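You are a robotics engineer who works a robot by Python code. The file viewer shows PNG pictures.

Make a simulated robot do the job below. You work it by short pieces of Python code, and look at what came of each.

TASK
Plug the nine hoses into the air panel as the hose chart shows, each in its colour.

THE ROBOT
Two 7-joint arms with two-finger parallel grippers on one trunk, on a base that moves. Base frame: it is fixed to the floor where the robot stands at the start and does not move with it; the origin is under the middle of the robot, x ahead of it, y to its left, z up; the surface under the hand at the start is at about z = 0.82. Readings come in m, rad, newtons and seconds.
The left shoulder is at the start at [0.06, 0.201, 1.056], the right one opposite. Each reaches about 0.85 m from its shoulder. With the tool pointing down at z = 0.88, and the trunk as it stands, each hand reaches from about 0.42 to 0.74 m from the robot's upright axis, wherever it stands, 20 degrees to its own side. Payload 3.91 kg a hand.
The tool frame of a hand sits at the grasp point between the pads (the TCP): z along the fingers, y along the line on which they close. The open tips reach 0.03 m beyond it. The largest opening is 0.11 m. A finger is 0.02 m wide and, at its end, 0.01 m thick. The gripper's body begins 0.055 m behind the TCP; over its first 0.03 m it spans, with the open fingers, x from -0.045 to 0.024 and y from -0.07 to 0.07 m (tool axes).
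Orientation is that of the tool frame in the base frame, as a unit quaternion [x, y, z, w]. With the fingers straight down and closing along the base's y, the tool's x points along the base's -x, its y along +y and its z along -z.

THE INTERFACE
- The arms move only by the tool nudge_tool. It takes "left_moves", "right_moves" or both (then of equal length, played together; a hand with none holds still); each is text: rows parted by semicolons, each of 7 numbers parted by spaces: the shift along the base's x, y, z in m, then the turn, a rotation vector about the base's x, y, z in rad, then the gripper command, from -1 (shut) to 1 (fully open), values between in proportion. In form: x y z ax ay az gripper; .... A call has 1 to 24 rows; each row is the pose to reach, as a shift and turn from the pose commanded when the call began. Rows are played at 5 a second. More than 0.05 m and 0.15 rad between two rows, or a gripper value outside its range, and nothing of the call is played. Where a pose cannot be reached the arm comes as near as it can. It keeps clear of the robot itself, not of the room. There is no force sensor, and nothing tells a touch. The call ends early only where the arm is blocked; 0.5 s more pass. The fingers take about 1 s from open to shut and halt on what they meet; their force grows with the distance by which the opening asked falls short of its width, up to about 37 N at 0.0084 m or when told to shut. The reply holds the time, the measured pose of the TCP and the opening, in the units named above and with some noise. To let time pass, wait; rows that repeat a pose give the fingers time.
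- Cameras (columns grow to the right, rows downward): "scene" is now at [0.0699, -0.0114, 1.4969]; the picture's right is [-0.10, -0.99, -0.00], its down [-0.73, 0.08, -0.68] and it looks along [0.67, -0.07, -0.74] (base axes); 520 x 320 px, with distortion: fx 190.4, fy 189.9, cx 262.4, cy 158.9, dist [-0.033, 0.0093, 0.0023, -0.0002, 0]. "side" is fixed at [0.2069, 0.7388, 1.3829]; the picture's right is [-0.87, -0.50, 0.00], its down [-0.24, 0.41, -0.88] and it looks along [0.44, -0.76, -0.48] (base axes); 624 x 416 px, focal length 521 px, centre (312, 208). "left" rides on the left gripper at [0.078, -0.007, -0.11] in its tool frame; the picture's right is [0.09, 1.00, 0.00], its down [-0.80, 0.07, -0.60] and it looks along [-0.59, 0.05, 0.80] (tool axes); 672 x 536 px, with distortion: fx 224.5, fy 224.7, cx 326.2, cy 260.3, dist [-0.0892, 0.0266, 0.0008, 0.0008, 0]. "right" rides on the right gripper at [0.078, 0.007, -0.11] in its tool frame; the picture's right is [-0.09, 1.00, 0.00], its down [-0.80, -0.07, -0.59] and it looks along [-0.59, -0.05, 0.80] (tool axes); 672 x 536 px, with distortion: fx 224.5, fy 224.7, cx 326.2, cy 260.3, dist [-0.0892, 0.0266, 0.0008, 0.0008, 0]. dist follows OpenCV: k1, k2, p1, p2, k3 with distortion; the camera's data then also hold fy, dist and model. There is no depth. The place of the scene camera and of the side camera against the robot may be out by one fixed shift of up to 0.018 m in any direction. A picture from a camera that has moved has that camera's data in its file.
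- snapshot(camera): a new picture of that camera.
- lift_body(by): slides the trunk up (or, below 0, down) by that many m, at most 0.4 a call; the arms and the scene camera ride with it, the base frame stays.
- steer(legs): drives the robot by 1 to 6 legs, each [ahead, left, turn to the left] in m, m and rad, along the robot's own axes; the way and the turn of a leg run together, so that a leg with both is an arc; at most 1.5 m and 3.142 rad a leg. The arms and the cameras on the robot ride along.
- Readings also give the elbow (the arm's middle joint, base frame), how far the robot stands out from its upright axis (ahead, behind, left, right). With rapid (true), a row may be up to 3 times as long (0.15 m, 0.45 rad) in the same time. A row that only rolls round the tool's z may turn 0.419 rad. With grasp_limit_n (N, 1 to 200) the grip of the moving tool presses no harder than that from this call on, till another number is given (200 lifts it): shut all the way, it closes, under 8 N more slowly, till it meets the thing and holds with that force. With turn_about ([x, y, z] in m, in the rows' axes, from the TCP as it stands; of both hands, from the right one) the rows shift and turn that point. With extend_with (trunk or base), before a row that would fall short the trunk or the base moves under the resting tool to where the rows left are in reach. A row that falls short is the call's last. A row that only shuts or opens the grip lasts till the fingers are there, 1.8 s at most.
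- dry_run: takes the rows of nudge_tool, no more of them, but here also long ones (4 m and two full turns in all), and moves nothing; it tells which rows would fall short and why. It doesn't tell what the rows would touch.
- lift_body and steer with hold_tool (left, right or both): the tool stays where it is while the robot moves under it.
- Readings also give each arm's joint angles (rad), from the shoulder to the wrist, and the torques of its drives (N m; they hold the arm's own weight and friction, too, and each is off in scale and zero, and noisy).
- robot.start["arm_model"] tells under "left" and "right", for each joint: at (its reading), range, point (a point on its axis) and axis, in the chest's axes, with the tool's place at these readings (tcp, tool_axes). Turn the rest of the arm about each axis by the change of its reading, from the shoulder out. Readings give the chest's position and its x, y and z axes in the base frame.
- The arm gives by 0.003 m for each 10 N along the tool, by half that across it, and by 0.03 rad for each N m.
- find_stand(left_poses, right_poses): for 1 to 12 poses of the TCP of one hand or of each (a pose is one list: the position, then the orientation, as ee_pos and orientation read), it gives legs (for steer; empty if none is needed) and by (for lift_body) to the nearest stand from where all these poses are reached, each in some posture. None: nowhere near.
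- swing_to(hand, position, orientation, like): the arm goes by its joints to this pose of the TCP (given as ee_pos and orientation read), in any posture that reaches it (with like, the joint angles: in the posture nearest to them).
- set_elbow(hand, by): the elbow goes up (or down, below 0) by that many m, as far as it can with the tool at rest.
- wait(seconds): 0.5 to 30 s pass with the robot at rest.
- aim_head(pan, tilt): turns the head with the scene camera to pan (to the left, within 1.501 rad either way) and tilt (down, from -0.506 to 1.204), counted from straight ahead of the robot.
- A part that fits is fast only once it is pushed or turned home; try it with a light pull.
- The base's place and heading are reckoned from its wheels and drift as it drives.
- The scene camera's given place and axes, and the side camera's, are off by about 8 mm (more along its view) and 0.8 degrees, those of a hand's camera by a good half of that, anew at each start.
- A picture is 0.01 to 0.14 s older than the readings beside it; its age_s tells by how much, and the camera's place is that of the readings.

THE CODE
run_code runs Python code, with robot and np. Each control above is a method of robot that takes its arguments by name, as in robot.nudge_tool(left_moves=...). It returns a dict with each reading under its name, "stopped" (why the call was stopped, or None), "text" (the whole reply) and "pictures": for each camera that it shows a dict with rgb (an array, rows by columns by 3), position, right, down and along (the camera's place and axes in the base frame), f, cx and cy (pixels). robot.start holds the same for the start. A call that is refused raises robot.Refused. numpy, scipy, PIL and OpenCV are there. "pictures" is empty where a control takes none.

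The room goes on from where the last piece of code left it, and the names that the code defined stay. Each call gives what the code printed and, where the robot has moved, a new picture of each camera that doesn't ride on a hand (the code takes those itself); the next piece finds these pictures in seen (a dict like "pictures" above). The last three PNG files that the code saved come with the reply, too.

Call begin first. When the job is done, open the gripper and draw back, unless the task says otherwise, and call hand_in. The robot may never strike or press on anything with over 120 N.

Request:
begin()

```text
The code runs in /workdir/runs/start0.
time: 0.0
left_ee_pos: [0.3741, -0.0482, 1.1333]
left_orientation: [0.0, 1.0, 0.001, 0.0]
left_finger_gap: 0.1099
left_joint angles: [-0.855, 0.51, -0.063, 1.438, -0.213, 1.452, 0.85]
left_joint torques: [-1.66, -13.67, 2.58, -9.69, -0.02, 0.02, 0.02]
left_elbow: [0.1663, 0.1842, 1.3771]
right_ee_pos: [0.3617, -0.3663, 1.1662]
right_orientation: [0.0, 1.0, 0.002, 0.001]
right_finger_gap: 0.11
right_joint angles: [-0.328, -0.028, -0.464, 1.546, -0.36, 1.569, -0.145]
right_joint torques: [-2.08, -3.17, 2.73, -6.43, -0.03, -0.01, 0.01]
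right_elbow: [0.0527, -0.317, 1.369]
trunk travel left (down, up): [-0.5, 0.09]
robot x, y, heading: [0.003, -0.0, 0.001]
stands out: [0.427, 0.287, 0.298, 0.436]
chest position: [0.0011, -0.0009, 1.0562]
chest axes: [[1.0, 0.0, -0.0013], [0.0, 1.0, 0.0009], [0.0013, -0.0009, 1.0]]
head pan, tilt: [-0.101, 0.827]
at 0 s; pictures: scene, side
```

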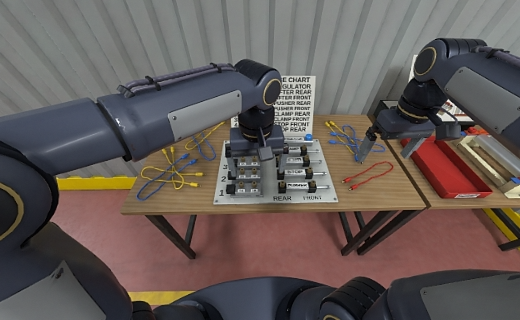

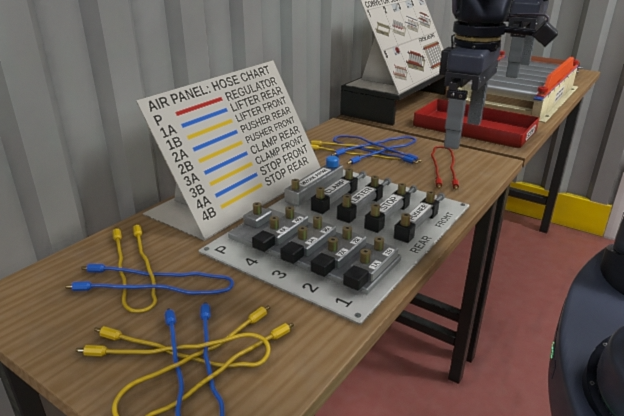

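```python
import cv2, json
from PIL import Image
print(robot.start.keys())
def save(name, rgb, scale=1):
    im = Image.fromarray(np.asarray(rgb).astype(np.uint8))
    if scale!=1: im = im.resize((int(im.width*scale), int(im.height*scale)), Image.LANCZOS)
    im.save(name)
r = robot.snapshot(camera="left")
print(r.keys())
print({k:(v if k!='rgb' else v.shape) for k,v in r['pictures']['left'].items()})
save('l.png', r['pictures']['left']['rgb'],2)
r = robot.snapshot(camera="right")
save('r.png', r['pictures']['right']['rgb'],2)
r = robot.snapshot(camera="side")
save('s.png', r['pictures']['side']['rgb'],2.5)
print(r['text'])
print(robot.start['arm_model'])
```

```text
dict_keys(['stopped', 'text', 'time', 'left_ee_pos', 'left_orientation', 'left_finger_gap', 'left_joint angles', 'left_joint torques', 'left_elbow', 'right_ee_pos', 'right_orientation', 'right_finger_gap', 'right_joint angles', 'right_joint torques', 'right_elbow', 'trunk travel left (down, up)', 'robot x, y, heading', 'stands out', 'chest position', 'chest axes', 'head pan, tilt', 'pictures', 'arm_model'])
dict_keys(['stopped', 'text', 'taken', 'pictures'])
{'position': array([ 0.2971, -0.0553,  1.2429]), 'right': array([-0.0886,  0.996 ,  0.0017]), 'down': array([0.8018, 0.0703, 0.5935]), 'along': array([ 0.591 ,  0.054 , -0.8048]), 'f': 224.5, 'cx': 326.2, 'cy': 260.3, 'fy': 224.7, 'dist': array([-0.0892,  0.0266,  0.0008,  0.0008,  0.    ]), 'model': 'radial', 'age_s': 0.028, 'rgb': (536, 672, 3)}
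taken
{'left': {'at': [-0.85539, 0.51033, -0.06283, 1.43745, -0.21328, 1.45176, 0.84945], 'range': [[-2.25147, 2.25147], [-1.46608, 2.05949], [-2.56563, 2.56563], [0.03491, 2.6529], [-2.86234, 2.86234], [-2.00713, 2.00713], [-3.00197, 3.00197]], 'point': [[0.0589, 0.147, -0.151], [0.0587, 0.2024, 0.0001], [0.091, 0.1977, 0.0961], [0.1665, 0.1868, 0.3201], [0.232, 0.1123, 0.3084], [0.3712, -0.0459, 0.2835], [0.3713, -0.046, 0.2135]], 'axis': [[-0.0012, 0.3438, 0.9391], [0.7551, 0.616, -0.2245], [-0.3192, 0.0462, -0.9466], [0.7177, 0.6641, -0.2096], [-0.6559, 0.7457, 0.1171], [0.751, 0.6604, 0.0006], [-0.0015, 0.0009, 1.0]], 'slides': [False, False, False, False, False, False, False], 'tcp': [0.3715, -0.0461, 0.0785], 'tool_axes': [[-1.0, 0.0001, -0.0015], [0.0001, 1.0, -0.0009], [0.0015, -0.0009, -1.0]]}, 'right': {'at': [-0.3276, -0.02845, -0.46391, 1.54689, -0.35919, 1.56975, -0.14469], 'range': [[-2.25147, 2.25147], [-1.46608, 2.05949], [-2.56563, 2.56563], [0.03491, 2.6529], [-2.86234, 2.86234], [-2.00713, 2.00713], [-3.00197, 3.00197]], 'point': [[0.0589, -0.1454, -0.1508], [0.0587, -0.2004, 0.0005], [0.0558, -0.236, 0.0954], [0.0492, -0.3189, 0.3169], [0.148, -0.3334, 0.317], [0.3579, -0.3641, 0.3172], [0.358, -0.3641, 0.2472]], 'axis': [[0.0012, 0.342, -0.9397], [-0.3222, 0.8897, 0.3234], [-0.0281, -0.3505, 0.9362], [0.1352, 0.9266, 0.351], [0.9895, -0.1448, 0.0009], [0.1448, 0.9895, -0.0005], [0.0018, -0.0008, -1.0]], 'slides': [False, False, False, False, False, False, False], 'tcp': [0.3583, -0.3642, 0.1122], 'tool_axes': [[-1.0, 0.0006, -0.0018], [0.0006, 1.0, -0.0008], [0.0018, -0.0008, -1.0]]}}
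at 0 s; pictures: l.png, r.png, s.png
```

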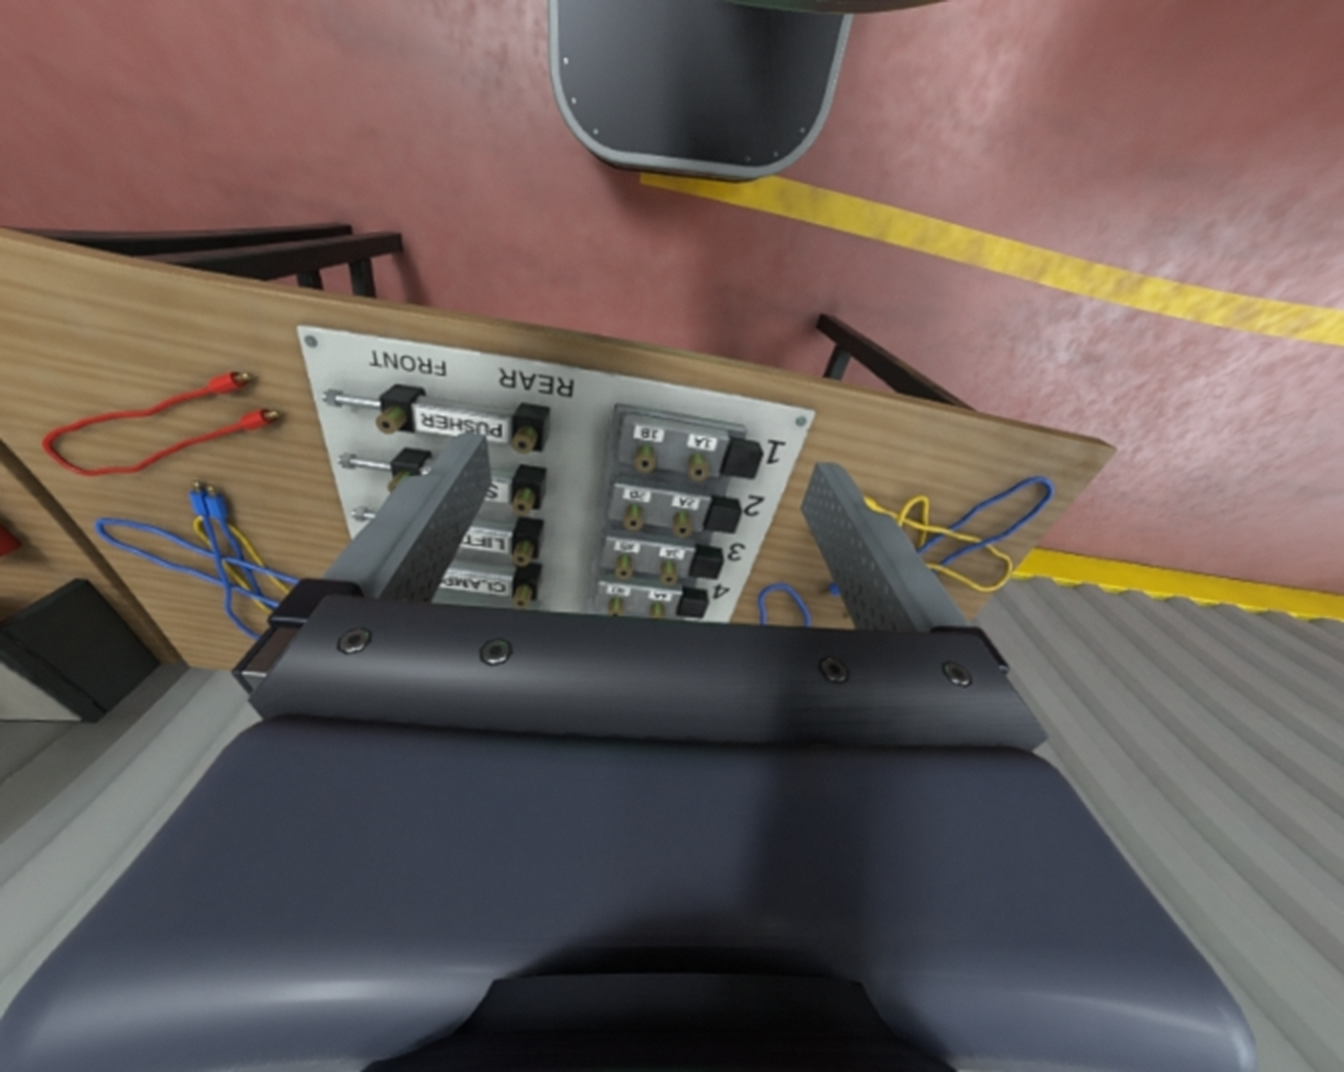

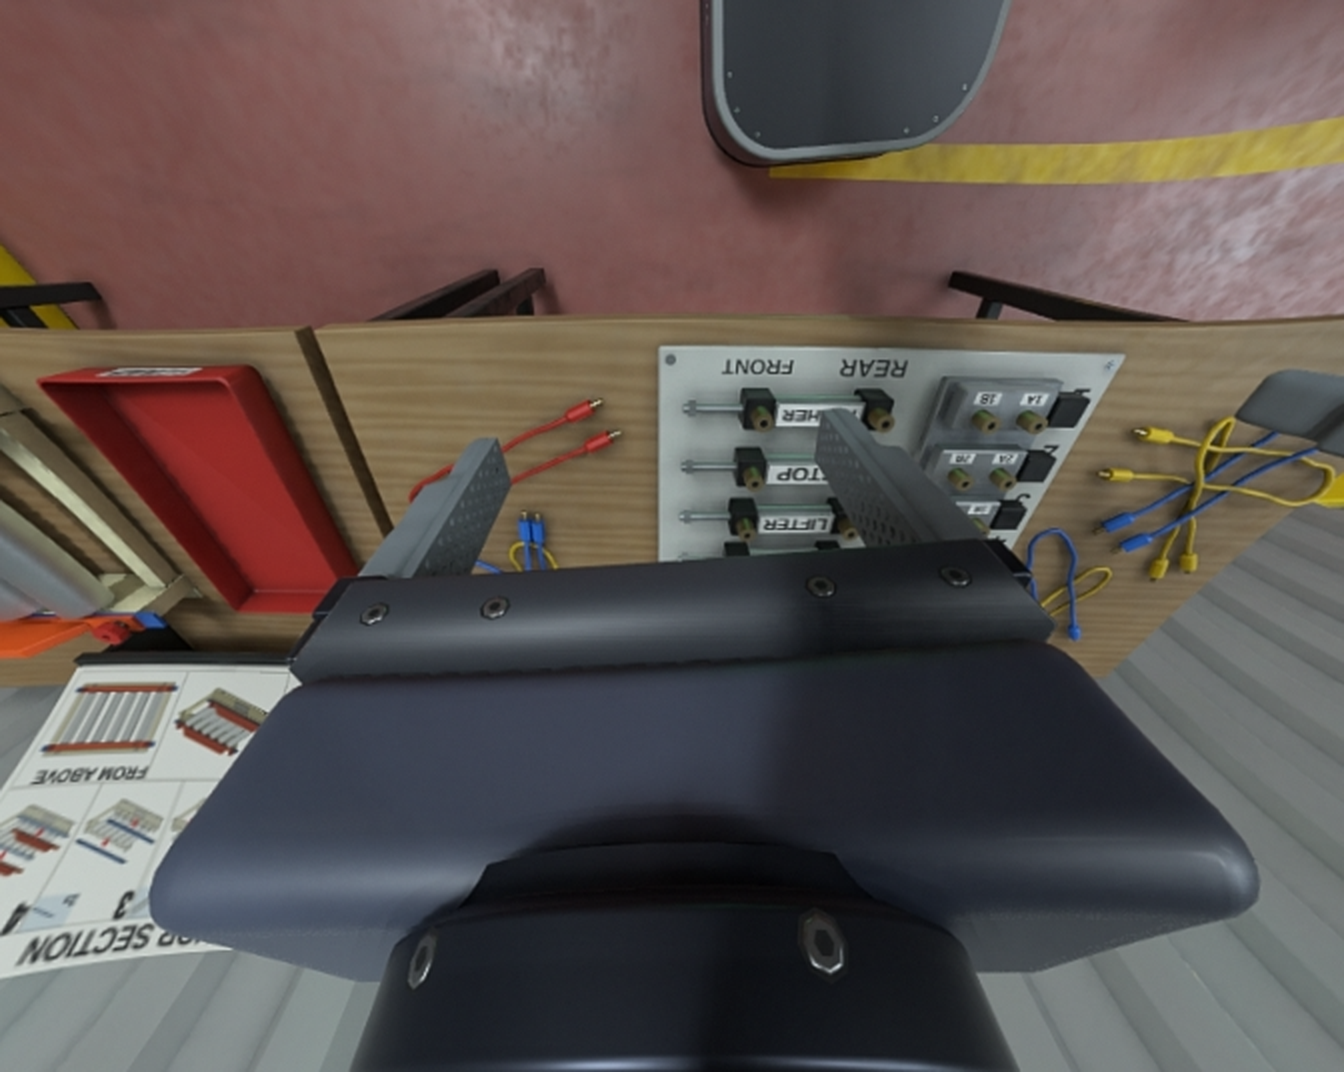

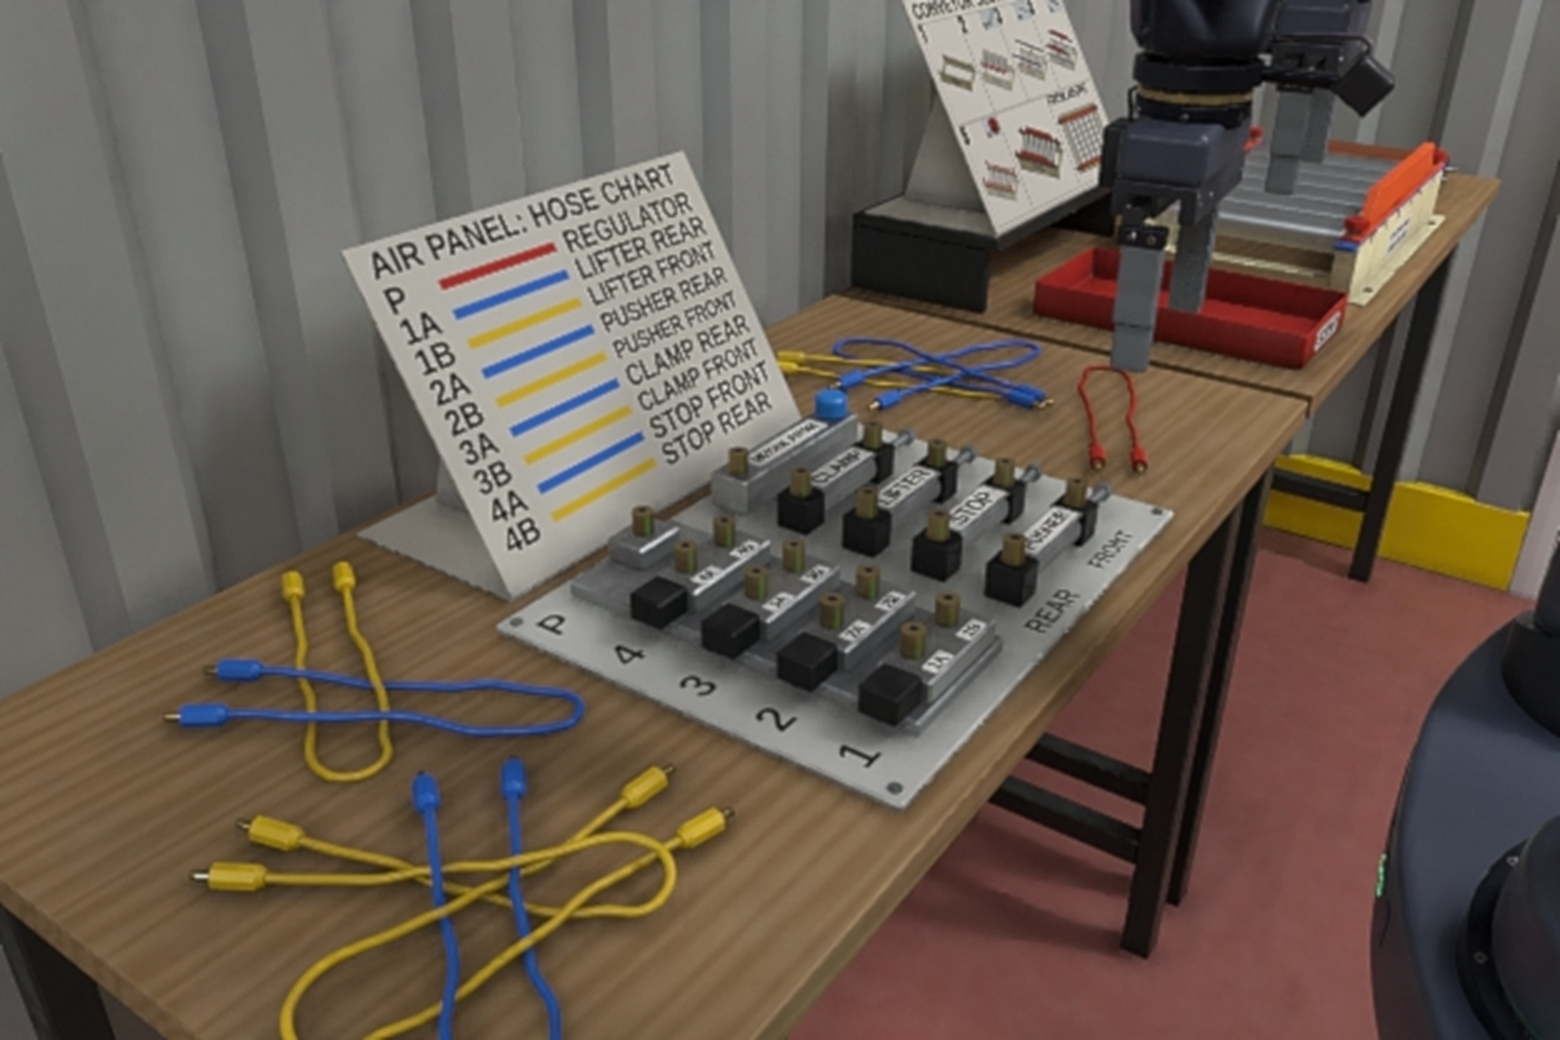

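```python
import os, pickle
from scipy.spatial.transform import Rotation as Rot, Slerp
from scipy.optimize import least_squares
np.set_printoptions(precision=4, suppress=True, linewidth=160)
S = dict(robot.start)
def upd(r):
    global S
    for k,v in r.items():
        if k not in ('pictures',): S[k]=v
    return r
def pose(h):
    return np.array(S[h+'_ee_pos'],float), Rot.from_quat(S[h+'_orientation'])
print(type(S['left_ee_pos']), S['left_ee_pos'], S['left_orientation'])
for c in ['scene','side']:
    print({k:(v if k!='rgb' else v.shape) for k,v in robot.start['pictures'][c].items()})
def camR(p): return np.stack([p['right'],p['down'],p['along']],1)
def Kof(p): return np.array([[p['f'],0,p['cx']],[0,p.get('fy',p['f']),p['cy']],[0,0,1.]])
def Dof(p): return np.array(p.get('dist',np.zeros(5)),float)
def ray(p,uv):
    u=cv2.undistortPointsIter(np.array(uv,float).reshape(-1,1,2),Kof(p),Dof(p),None,None,(3,50,1e-9)).reshape(-1,2)
    d=np.c_[u,np.ones(len(u))]@camR(p).T
    return d/np.linalg.norm(d,axis=1,keepdims=True)
def onz(p,uv,z):
    d=ray(p,uv); o=np.array(p['position'])
    return o+d*((z-o[2])/d[:,2])[:,None]
def proj(p,X):
    X=np.atleast_2d(X); c=(X-np.array(p['position']))@camR(p)
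    x=c[:,0]/c[:,2]; y=c[:,1]/c[:,2]; k1,k2,p1,p2,k3=Dof(p); r2=x*x+y*y
    s=1+k1*r2+k2*r2*r2+k3*r2**3
    xd=x*s+2*p1*x*y+p2*(r2+2*x*x); yd=y*s+p1*(r2+2*y*y)+2*p2*x*y
    K=Kof(p)
    return np.c_[K[0,0]*xd+K[0,2],K[1,1]*yd+K[1,2]]
def tri(obs):
    A=np.zeros((3,3));b=np.zeros(3)
    for p,uv in obs:
        d=ray(p,uv)[0];M=np.eye(3)-np.outer(d,d);A+=M;b+=M@np.array(p['position'])
    X=np.linalg.solve(A,b)
    return X,[np.round(proj(p,X)[0]-np.array(uv),1) for p,uv in obs]
pl=robot.snapshot(camera='left')['pictures']['left']; pr=robot.snapshot(camera='right')['pictures']['right']; ps=robot.snapshot(camera='side')['pictures']['side']
print('panel corners', tri([(pl,[298/2,326/2]),(pr,[660/2,346/2]),(ps,[1173/2.5,513/2.5])]))
print(tri([(pl,[815/2,410/2]),(pr,[1126/2,355/2]),(ps,[905/2.5,806/2.5])]))
print('1A',tri([(pl,[697/2,470/2]),(pr,[1036/2,425/2]),(ps,[914/2.5,628/2.5])]))
print('1B',tri([(pl,[644/2,463/2]),(pr,[988/2,424/2]),(ps,[948/2.5,599/2.5])]))
print('2A',tri([(pl,[681/2,527/2]),(pr,[1006/2,483/2]),(ps,[832/2.5,599/2.5])]))
print('pusher rear',tri([(pl,[523/2,443/2]),(pr,[884/2,422/2]),(ps,[1014/2.5,539/2.5])]))
print('pusher front',tri([(pl,[388/2,424/2]),(pr,[762/2,421/2]),(ps,[1075/2.5,483/2.5])]))
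print(onz(ps,np.array([[497,628],[512,598],[800,418],[358,537],[0,700],[0,880],[835,295],[1305,403]])/2.5,0.82))
```

```text
<class 'list'> [0.3741, -0.0482, 1.1333] [0.0, 1.0, 0.001, 0.0]
{'position': array([ 0.0699, -0.0114,  1.4969]), 'right': array([-0.1012, -0.9949, -0.0008]), 'down': array([-0.7334,  0.0751, -0.6756]), 'along': array([ 0.6722, -0.0678, -0.7373]), 'f': 190.4, 'cx': 262.4, 'cy': 158.9, 'fy': 189.9, 'dist': array([-0.033 ,  0.0093,  0.0023, -0.0002,  0.    ]), 'model': 'radial', 'age_s': 0.052, 'rgb': (320, 520, 3)}
{'position': array([0.2069, 0.7388, 1.3829]), 'right': array([-0.8658, -0.5004,  0.    ]), 'down': array([-0.2382,  0.4122, -0.8794]), 'along': array([ 0.44  , -0.7614, -0.4761]), 'f': 521.1, 'cx': 312.0, 'cy': 208.0, 'age_s': 0.045, 'rgb': (416, 624, 3)}
panel corners (array([ 0.4136, -0.3657,  0.8181]), [array([5.8, 0.6]), array([-1.5,  4.7]), array([ 5. , -0.6])])
(array([0.4567, 0.1297, 0.8155]), [array([ 2.1, -0.2]), array([-3.1,  4.5]), array([4.7, 2. ])])
1A (array([0.5058, 0.0128, 0.8705]), [array([ 3.3, -0.4]), array([-3.1,  5.2]), array([5.1, 1.8])])
1B (array([ 0.5021, -0.0382,  0.8694]), [array([ 3.3, -1. ]), array([-2.7,  5.4]), array([4.7, 1.3])])
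2A (array([0.5754, 0.0073, 0.8699]), [array([ 3.5, -0.2]), array([-2.8,  4.5]), array([4.7, 1.8])])
pusher rear (array([ 0.4914, -0.1494,  0.8702]), [array([ 4.2, -0.3]), array([-2.5,  5.3]), array([5.1, 0.8])])
pusher front (array([ 0.4812, -0.2717,  0.8706]), [array([ 5. , -0.2]), array([-1.9,  5.4]), array([5.2, 0.4])])
[[ 0.8306  0.1046  0.82  ]
 [ 0.8497  0.0641  0.82  ]
 [ 0.8225 -0.3688  0.82  ]
 [ 1.0351  0.0531  0.82  ]
 [ 1.0786  0.3575  0.82  ]
 [ 0.9056  0.4665  0.82  ]
 [ 0.9788 -0.7434  0.82  ]
 [ 0.3663 -0.6788  0.82  ]]
at 0 s; pictures: none, as the robot has not moved
```

```python
AM=robot.start['arm_model']
def fk_chest(h,q,full=False):
    m=AM[h]; T=np.eye(4); pts=[]; axs=[]
    for i in range(7):
        a=np.array(m['axis'][i]); a/=np.linalg.norm(a); p=np.array(m['point'][i])
        pts.append(T[:3,:3]@p+T[:3,3]); axs.append(T[:3,:3]@a)
        th=q[i]-m['at'][i]
        Kx=np.array([[0,-a[2],a[1]],[a[2],0,-a[0]],[-a[1],a[0],0]])
        R=np.eye(3)+np.sin(th)*Kx+(1-np.cos(th))*Kx@Kx
        E=np.eye(4);E[:3,:3]=R;E[:3,3]=p-R@p
        T=T@E
    tp=T[:3,:3]@np.array(m['tcp'])+T[:3,3]; tR=T[:3,:3]@np.array(m['tool_axes']).T
    return (tp,tR,np.array(pts),np.array(axs)) if full else (tp,tR)
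def chest(): return np.array(S['chest position']), np.array(S['chest axes']).T
for h in ['left','right']:
    cp,cR=chest(); tp,tR=fk_chest(h,S[h+'_joint angles']); print(cp+cR@tp, S[h+'_ee_pos'])
L=[]
for i in range(6):
    r=upd(robot.wait(seconds=0.5)); L.append(r['left_ee_pos']+r['left_orientation']+r['right_ee_pos']+r['right_orientation']+[r['left_finger_gap']]+r['robot x, y, heading'])
print(np.array(L)); print(r['text'])
CMD={h:pose(h) for h in ['left','right']}; GRIP={'left':1.0,'right':1.0}
def toolR(az,tilt,roll=0.):
    # fingers lean by tilt (deg) from straight down toward azimuth az (deg); roll=0: camera on the lower/back side
    return Rot.from_euler('z',az,degrees=True)*Rot.from_euler('y',-tilt,degrees=True)*Rot.from_quat([0,1,0,0])*Rot.from_euler('z',roll,degrees=True)
print(toolR(0,30).as_matrix())
def rows_for(h,wps,step=0.03,astep=0.1):
    p0,R0=CMD[h]; out=[]; pp,Rp=p0,R0
    for p,R in wps:
        p=np.array(p,float); d=np.linalg.norm(p-pp); rv=(R*Rp.inv()).as_rotvec(); a=np.linalg.norm(rv)
        n=max(1,int(np.ceil(max(d/step,a/astep)-1e-6)))
        for i in range(1,n+1):
            out.append((pp+(p-pp)*i/n, Rot.from_rotvec(rv*i/n)*Rp))
        pp,Rp=p,R
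    return out
def fmt(h,seq,g):
    p0,R0=CMD[h]
    return '; '.join(' '.join('%.5f'%v for v in [*(p-p0),*(R*R0.inv()).as_rotvec(),g]) for p,R in seq)
def play(h,seq,g=None,**kw):
    if g is not None: GRIP[h]=g
    for i in range(0,len(seq),16):
        ch=seq[i:i+16]
        r=upd(robot.nudge_tool(**{h+'_moves':fmt(h,ch,GRIP[h])},**kw))
        if r['stopped']:
            print('STOPPED',h,r['stopped']); CMD[h]=pose(h); return False
        CMD[h]=ch[-1]
    return True
def err(h):
    p,R=pose(h); return (p-CMD[h][0])*1000, np.degrees((R*CMD[h][1].inv()).as_rotvec())
def goto(h,p=None,R=None,g=None,step=0.03,astep=0.1,**kw):
    p=CMD[h][0] if p is None else p; R=CMD[h][1] if R is None else R
    return play(h,rows_for(h,[(p,R)],step,astep),g,**kw)
def dry(h,wps):
    seq=[(np.array(p,float),R) for p,R in wps]
    r=robot.dry_run(**{h+'_moves':fmt(h,seq,GRIP[h])}); return r['text']
PICS=[]
def snap(c):
    p=dict(robot.snapshot(camera=c)['pictures'][c]); p['cam']=c; p['base']=list(S['robot x, y, heading'])
    if c in('left','right'): p['tp'],p['tR']=pose(c); p['q']=list(S[c+'_joint angles'])
    p['id']=len(PICS); PICS.append(p); return p
print(dry('left',[([0.42,0.3,1.1],toolR(0,0))]))
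```

```text
[ 0.3727 -0.0468  1.1341] [0.3741, -0.0482, 1.1333]
[ 0.3599 -0.3654  1.1678] [0.3617, -0.3663, 1.1662]
[[ 0.3743 -0.0481  1.1336  0.      1.      0.001   0.      0.362  -0.3663  1.1663  0.      1.      0.002   0.      0.1099  0.003  -0.      0.001 ]
 [ 0.3743 -0.0481  1.1336  0.      1.      0.001   0.      0.362  -0.3662  1.1663  0.      1.      0.002   0.      0.1099  0.003  -0.      0.001 ]
 [ 0.3743 -0.0481  1.1336  0.      1.      0.001   0.      0.362  -0.3662  1.1663  0.      1.      0.002   0.      0.1099  0.003  -0.      0.001 ]
 [ 0.3743 -0.0481  1.1336  0.      1.      0.001   0.      0.362  -0.3662  1.1663  0.      1.      0.002   0.      0.1099  0.003  -0.      0.001 ]
 [ 0.3743 -0.0481  1.1336  0.      1.      0.001   0.      0.362  -0.3662  1.1663  0.      1.      0.002   0.      0.1099  0.003  -0.      0.001 ]
 [ 0.3743 -0.0481  1.1336  0.      1.      0.001   0.      0.362  -0.3662  1.1663  0.      1.      0.002   0.      0.1099  0.003  -0.      0.001 ]]
time: 3.1
left_ee_pos: [0.3743, -0.0481, 1.1336]
left_orientation: [0.0, 1.0, 0.001, 0.0]
left_finger_gap: 0.1099
left_joint angles: [-0.855, 0.511, -0.063, 1.435, -0.213, 1.454, 0.848]
left_joint torques: [-1.5, -13.84, 2.66, -9.81, -0.01, 0.04, 0.0]
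left_elbow: [0.1701, 0.184, 1.3743]
right_ee_pos: [0.362, -0.3662, 1.1663]
right_orientation: [0.0, 1.0, 0.002, 0.0]
right_finger_gap: 0.11
right_joint angles: [-0.326, -0.026, -0.464, 1.545, -0.358, 1.571, -0.147]
right_joint torques: [-2.13, -3.13, 2.77, -6.52, -0.02, 0.02, 0.0]
right_elbow: [0.0527, -0.317, 1.369]
trunk travel left (down, up): [-0.5, 0.09]
robot x, y, heading: [0.003, -0.0, 0.001]
stands out: [0.428, 0.287, 0.298, 0.436]
chest position: [0.0011, -0.0009, 1.0562]
chest axes: [[1.0, 0.0, -0.0013], [0.0, 1.0, 0.0009], [0.0013, -0.0009, 1.0]]
head pan, tilt: [-0.101, 0.827]
[[-0.866  0.     0.5  ]
 [ 0.     1.     0.   ]
 [-0.5    0.    -0.866]]
every row is in reach
at 3 s; pictures: scene, side
```

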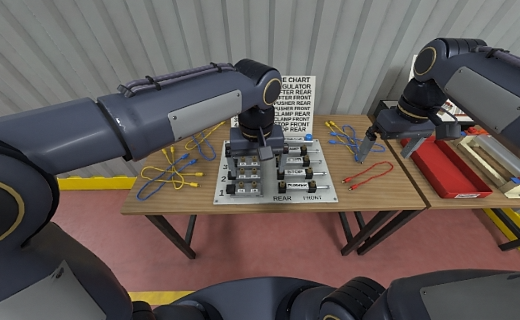

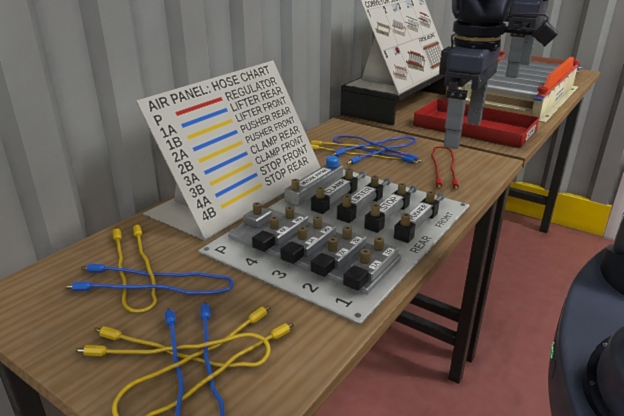

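```python
def ortho(p,x0,x1,y0,y1,z=0.825,res=0.0005,grid=0.05):
    # picture: up = +x, left = +y
    xs=np.arange(x1,x0,-res); ys=np.arange(y1,y0,-res)
    X,Y=np.meshgrid(xs,ys,indexing='ij'); P=np.c_[X.ravel(),Y.ravel(),np.full(X.size,z)]
    uv=proj(p,P).astype(np.float32); c=(P-np.array(p['position']))@camR(p)
    bad=(c[:,2]<0.01)|((c[:,0]**2+c[:,1]**2)/c[:,2]**2>6); uv[bad]=-10
    im=cv2.remap(np.ascontiguousarray(p['rgb']),uv[:,0].reshape(X.shape),uv[:,1].reshape(X.shape),cv2.INTER_CUBIC)
    if grid:
        for x in np.arange(np.ceil(x0/grid)*grid,x1,grid):
            v=int(round((x1-x)/res)); cv2.putText(im,'%.2f'%x,(2,v-2),0,0.4,(255,255,255),1)
            for y in np.arange(np.ceil(y0/grid)*grid,y1,grid):
                u=int(round((y1-y)/res)); cv2.drawMarker(im,(u,v),(255,255,255),cv2.MARKER_CROSS,7,1)
        for y in np.arange(np.ceil(y0/grid)*grid,y1,grid):
            u=int(round((y1-y)/res)); cv2.putText(im,'%.2f'%y,(u+2,12),0,0.4,(255,255,255),1)
    return im
print(dry('left',[([0.42,0.3,1.13],toolR(0,0)),([0.66,0.33,1.10],toolR(0,0))]))
print(dry('right',[([0.45,-0.5,1.13],toolR(0,0)),([0.62,-0.52,1.10],toolR(0,0))]))
goto('left',[0.45,0.3,1.13],toolR(0,0)); goto('left',[0.66,0.33,1.10],toolR(0,0)); print(err('left'))
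goto('right',[0.62,-0.52,1.10],toolR(0,0)); print(err('right'))
a=snap('left'); b=snap('right')
save('l.png',ortho(a,0.4,1.05,0.05,0.7,res=0.0006)); save('r.png',ortho(b,0.35,1.0,-0.85,-0.25,res=0.0006))
```

```text
left hand would fall short: row 2 (row 2: joint 4 at its end (1 is at the shoulder); short by 0.013 m and 0.0 rad; the last pose is in reach with the trunk moved by 0.05 m; with extend_with the robot looks for a place from which the rows are in reach)
right hand would fall short: row 2 (row 2: joint 4 at its end (1 is at the shoulder); short by 0.049 m and 0.0 rad; no clear posture reaches the last pose from here; it does with the base 0.071 m ahead and -0.071 to the left; it does with the tool turned by [0.0, -0.524, 0.0] rad about the base axes; with extend_with the robot looks for a place from which the rows are in reach)
(array([-12.5,  -0.4,   2.4]), array([0., 0., 0.]))
(array([-37.3,  24.2,   9.8]), array([0.1146, 0.    , 0.    ]))
at 11 s; pictures: scene, side, l.png, r.png
```

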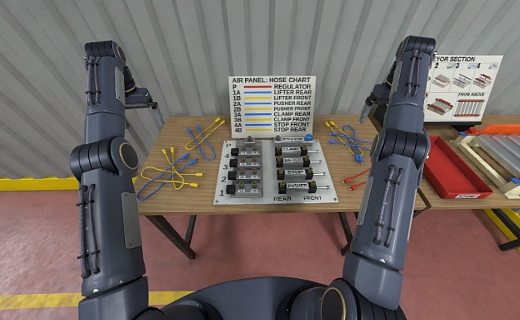

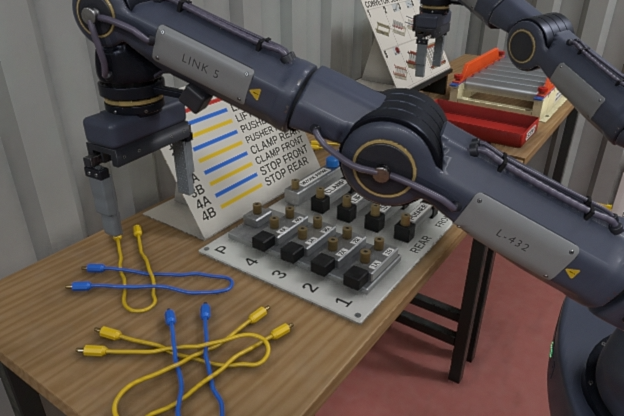

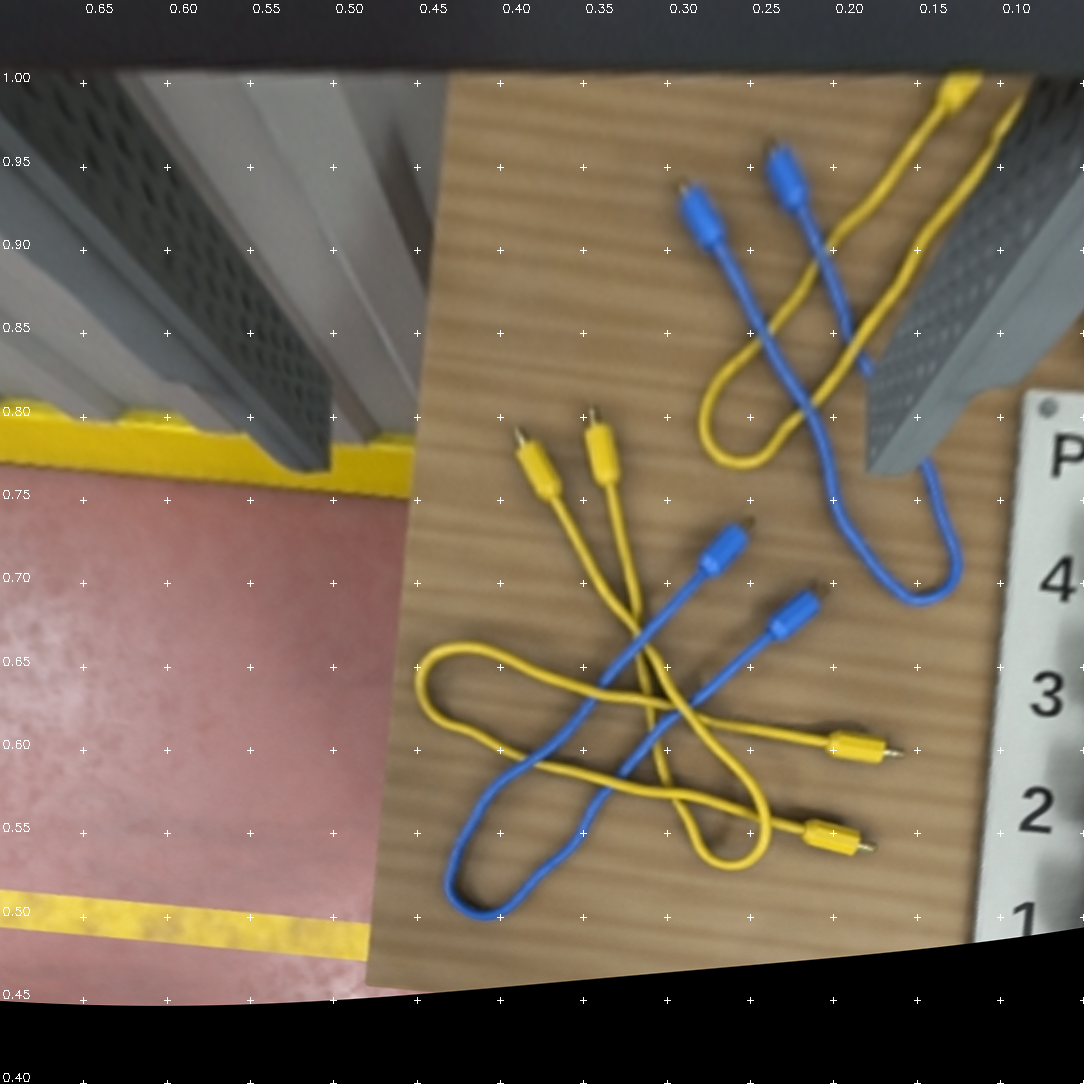

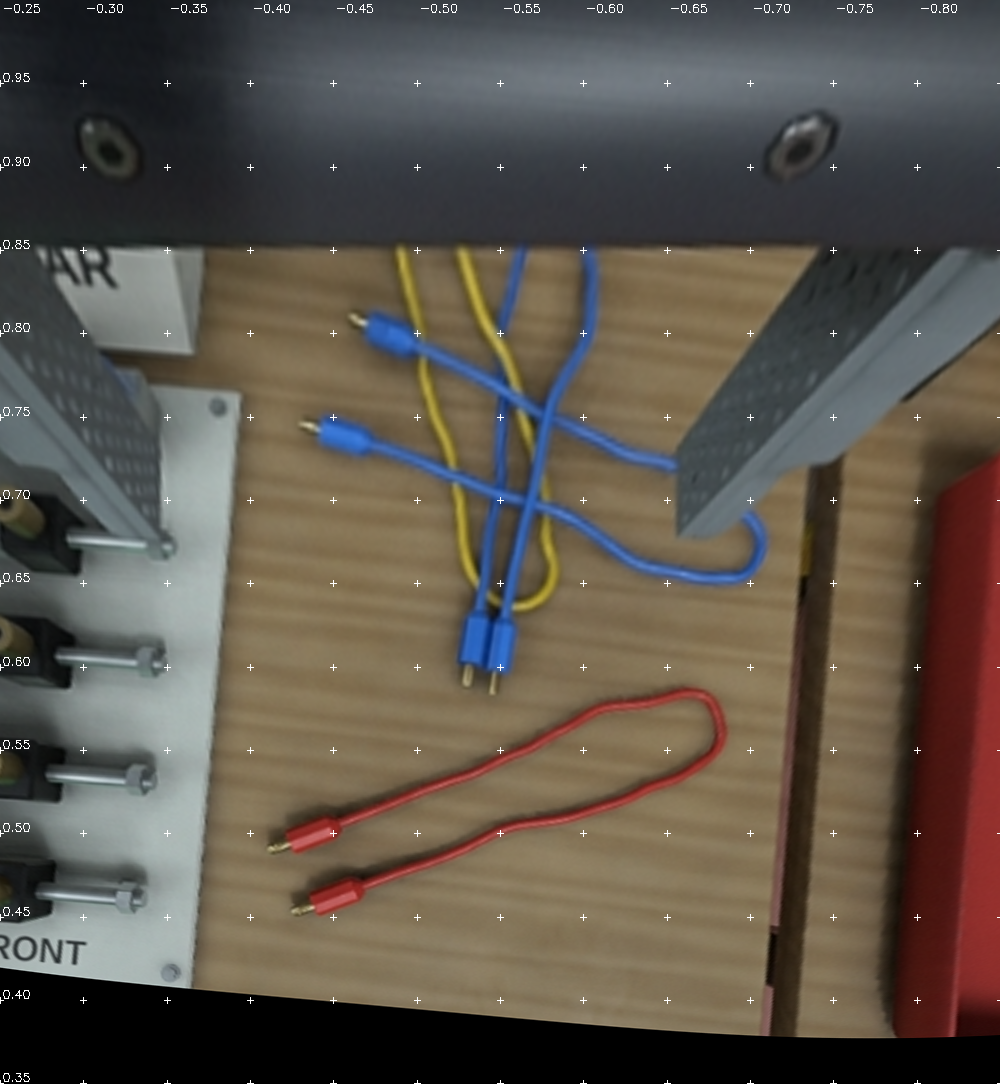

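```python
print(S['text'])
for h in ['left','right']: CMD[h]=pose(h)
goto('left',[0.45,0.30,1.12],toolR(0,0)); print(err('left'))
goto('right',[0.45,-0.35,1.12],toolR(0,0)); print(err('right'))
upd(robot.aim_head(pan=0,tilt=1.2))
p=snap('scene'); save('sc.png',p['rgb'],2.5)
b=snap('right')
print(onz(b,[[390,80]],0.2))
save('r.png',b['rgb'],2)
print(S['stands out'])
```

```text
time: 11.1
left_ee_pos: [0.6487, 0.3285, 1.1017]
left_orientation: [0.0, 1.0, 0.001, -0.001]
left_finger_gap: 0.1099
left_joint angles: [0.051, 1.1, -0.265, 0.052, -0.119, 1.943, -0.213]
left_joint torques: [-4.57, -26.52, 1.16, -9.51, -0.12, 0.0, 0.04]
left_elbow: [0.3607, 0.2677, 1.199]
right_ee_pos: [0.5827, -0.4958, 1.1098]
right_orientation: [0.0, 1.0, 0.001, 0.0]
right_finger_gap: 0.11
right_joint angles: [0.342, 0.998, -0.457, 0.028, 0.094, 1.967, -0.518]
right_joint torques: [-5.52, -19.5, 0.52, -6.2, 0.05, 0.03, 0.03]
right_elbow: [0.3285, -0.3536, 1.197]
right hand out of reach, approached as far as the arm can: row 10 (row 10: joint 4 at its end (1 is at the shoulder); short by 0.018 m and 0.0 rad)
right joints allow a turn about the tool's z of: [3.491, -2.443]
trunk travel left (down, up): [-0.5, 0.09]
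robot x, y, heading: [0.003, -0.0, 0.001]
stands out: [0.694, 0.287, 0.399, 0.567]
chest position: [0.0027, -0.0005, 1.0569]
chest axes: [[1.0, -0.0001, -0.003], [0.0001, 1.0, 0.0004], [0.003, -0.0004, 1.0]]
head pan, tilt: [-0.101, 0.827]
(array([-1.9,  0.4, -1.4]), array([-0.3438, -0.2292,  0.    ]))
(array([-1.9, -0.4, -0.7]), array([-0.1146,  0.    ,  0.    ]))
[[ 0.32   -0.1013  0.2   ]]
[0.493, 0.287, 0.372, 0.421]
at 17 s; pictures: scene, side, sc.png, r.png
```

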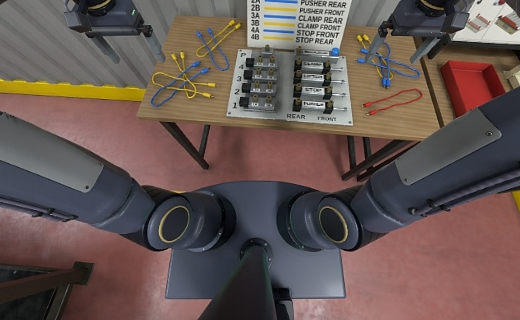

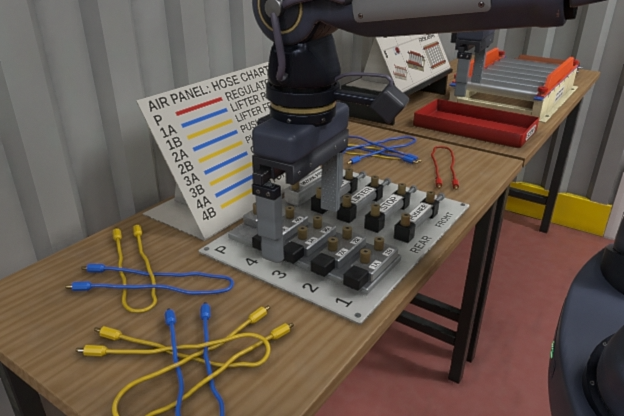

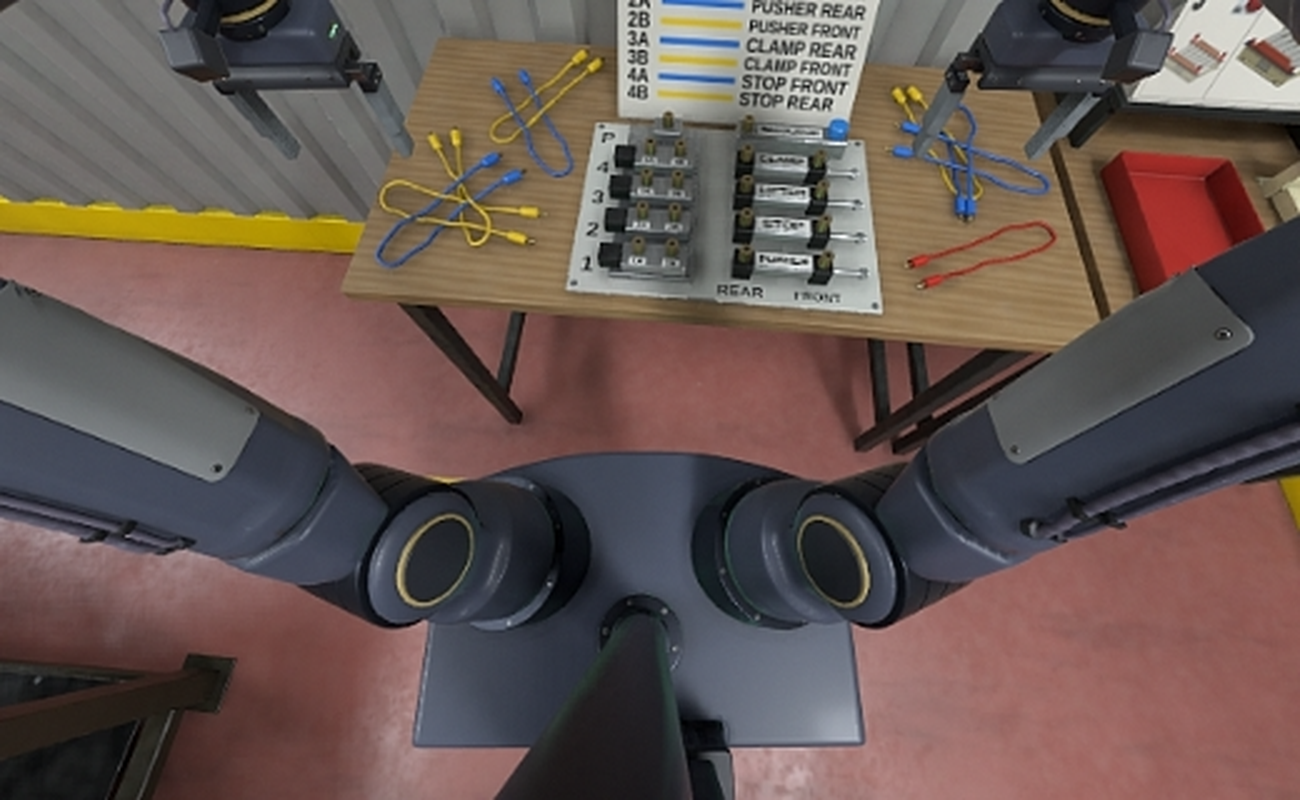

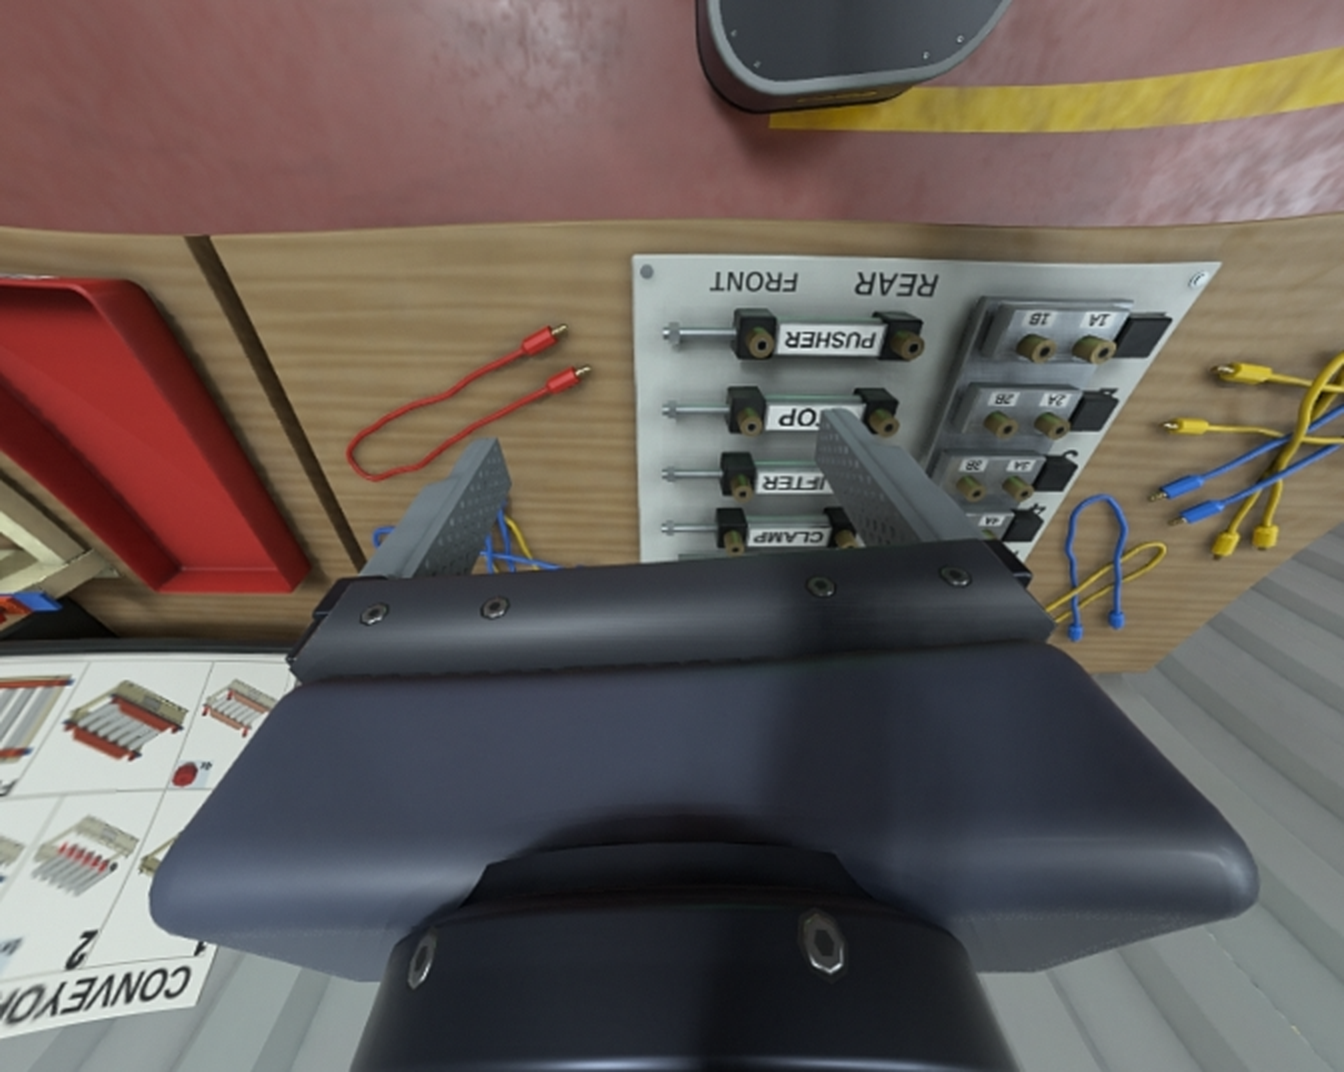

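```python
print('chest front', onz(p,np.array([[650,452]])/2.5,0.88), onz(p,np.array([[650,452]])/2.5,0.8))
print('table edge', onz(p,np.array([[343,292],[700,315],[1050,347]])/2.5,0.82))
print('legs', onz(p,np.array([[515,420],[860,445]])/2.5,0.0))
def play(h,seq,g=None,**kw):
    if g is not None: GRIP[h]=g
    for i in range(0,len(seq),16):
        ch=seq[i:i+16]
        r=upd(robot.nudge_tool(**{h+'_moves':fmt(h,ch,GRIP[h])},**kw))
        odd=[l for l in r['text'].split('\n') if ('short' in l or 'out of reach' in l or 'block' in l or 'stopped' in l)]
        if r['stopped'] or odd:
            print('STOPPED',h,r['stopped'],odd); CMD[h]=pose(h); return False
        CMD[h]=ch[-1]
    return True
def drive(legs,**kw):
    r=upd(robot.steer(legs=legs,**kw))
    if r['stopped']: print('STOPPED',r['stopped'])
    for h in ['left','right']: CMD[h]=pose(h)
    print('base',S['robot x, y, heading']); return r
def lift(by,**kw):
    r=upd(robot.lift_body(by=by,**kw))
    if r['stopped']: print('STOPPED',r['stopped'])
    for h in ['left','right']: CMD[h]=pose(h)
    return r
r=drive([[0.11,-0.10,-0.085]])
upd(robot.aim_head(pan=0,tilt=1.0))
print(r['text'])
```

```text
chest front [[0.1904 0.0079 0.88  ]] [[0.2111 0.0089 0.8   ]]
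table edge [[ 0.4715  0.5078  0.82  ]
 [ 0.4265 -0.0682  0.82  ]
 [ 0.374  -0.611   0.82  ]]
legs [[ 0.5244  0.4593  0.    ]
 [ 0.4418 -0.6518  0.    ]]
base [0.1051, -0.1038, -0.084]
time: 18.9
left_ee_pos: [0.578, 0.1581, 1.1189]
left_orientation: [0.042, 0.999, -0.003, 0.0]
left_finger_gap: 0.1099
left_joint angles: [-0.267, 0.241, -0.342, 1.478, -0.265, 1.417, -0.028]
left_joint torques: [-2.19, -11.87, 3.18, -9.11, -0.15, -0.02, 0.04]
left_elbow: [0.2691, 0.1761, 1.375]
right_ee_pos: [0.524, -0.492, 1.1206]
right_orientation: [0.042, 0.999, -0.001, 0.001]
right_finger_gap: 0.11
right_joint angles: [-0.29, 0.26, -0.531, 1.417, -0.213, 1.422, -0.197]
right_joint torques: [-3.6, -8.43, 1.73, -6.48, -0.08, 0.03, 0.03]
right_elbow: [0.2245, -0.404, 1.374]
trunk travel left (down, up): [-0.501, 0.089]
robot x, y, heading: [0.1051, -0.1038, -0.084]
stands out: [0.494, 0.287, 0.371, 0.421]
chest position: [0.1075, -0.1052, 1.0571]
chest axes: [[0.9965, -0.0833, -0.002], [0.0833, 0.9965, 0.0003], [0.002, -0.0004, 1.0]]
head pan, tilt: [0.002, 1.201]
at 20 s; pictures: scene, side
```

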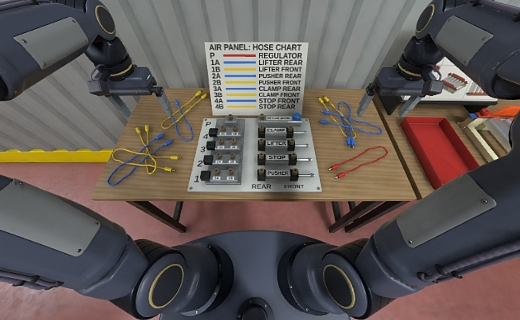

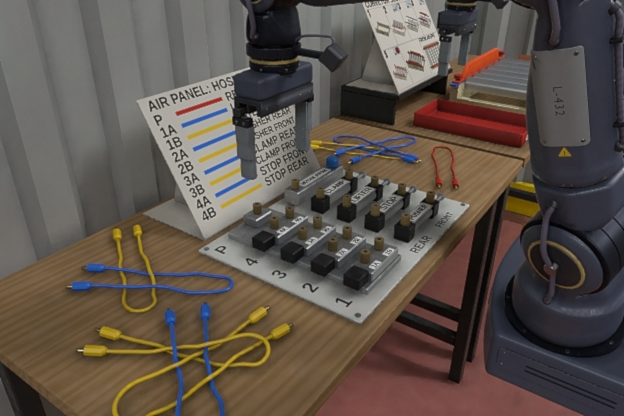

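```python
def collect(h,views):
    out=[]
    for p_,az,t in views:
        R=toolR(az,t); d=dry(h,[(p_,R)])
        if 'every row' not in d: print('skip',p_,az,t,d[:150]); continue
        goto(h,p_,R,step=0.04,astep=0.13); upd(robot.wait(seconds=0.5)); print(err(h)); out.append(snap(h))
    return out
calL=collect('left',[([0.58,-0.02,1.02],0,0),([0.70,-0.06,1.0],-5,0),([0.72,-0.12,1.02],-5,-15),([0.64,-0.08,1.0],-85,0),([0.62,-0.12,1.0],-45,30),([0.62,-0.1,1.02],50,0),([0.6,-0.05,1.02],-140,0),([0.66,-0.04,0.97],-5,25)])
def sheet(ims,cols=3):
    h,w=ims[0].shape[:2]; n=len(ims); rws=(n+cols-1)//cols
    o=np.zeros((rws*h,cols*w,3),np.uint8)
    for i,im in enumerate(ims): o[i//cols*h:(i//cols+1)*h,i%cols*w:(i%cols+1)*w]=im
    return o
save('l.png',sheet([q['rgb'][:320] for q in calL],2))
goto('left',[0.52,0.2,1.1],toolR(-5,0))
```

```text
(array([-1.6,  0.4,  0.9]), array([-0.2292, -0.1146,  0.1146]))
(array([-2.2, -0.9,  0.6]), array([ 0.1145, -0.005 , -0.1583]))
(array([-0.7,  0.6,  0.8]), array([-0.1908, -0.0448,  0.0554]))
(array([-1.1, -0.3, -0.8]), array([-0.0845,  0.0774,  0.1058]))
(array([-1.8,  0. ,  0.3]), array([-0.0286,  0.0452,  0.1935]))
(array([ 0.5,  0.1, -0.9]), array([ 0.2562, -0.007 ,  0.0546]))
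skip [0.6, -0.05, 1.02] -140 0 left hand would fall short: row 1 (row 1: joint 6, 7 at its end (1 is at the shoulder); short by 0.004 m and 0.297 rad; another posture of the arm rea
(array([-1.4,  1.2, -0.6]), array([ 0.2295, -0.105 ,  0.2368]))
at 44 s; pictures: scene, side, l.png
```

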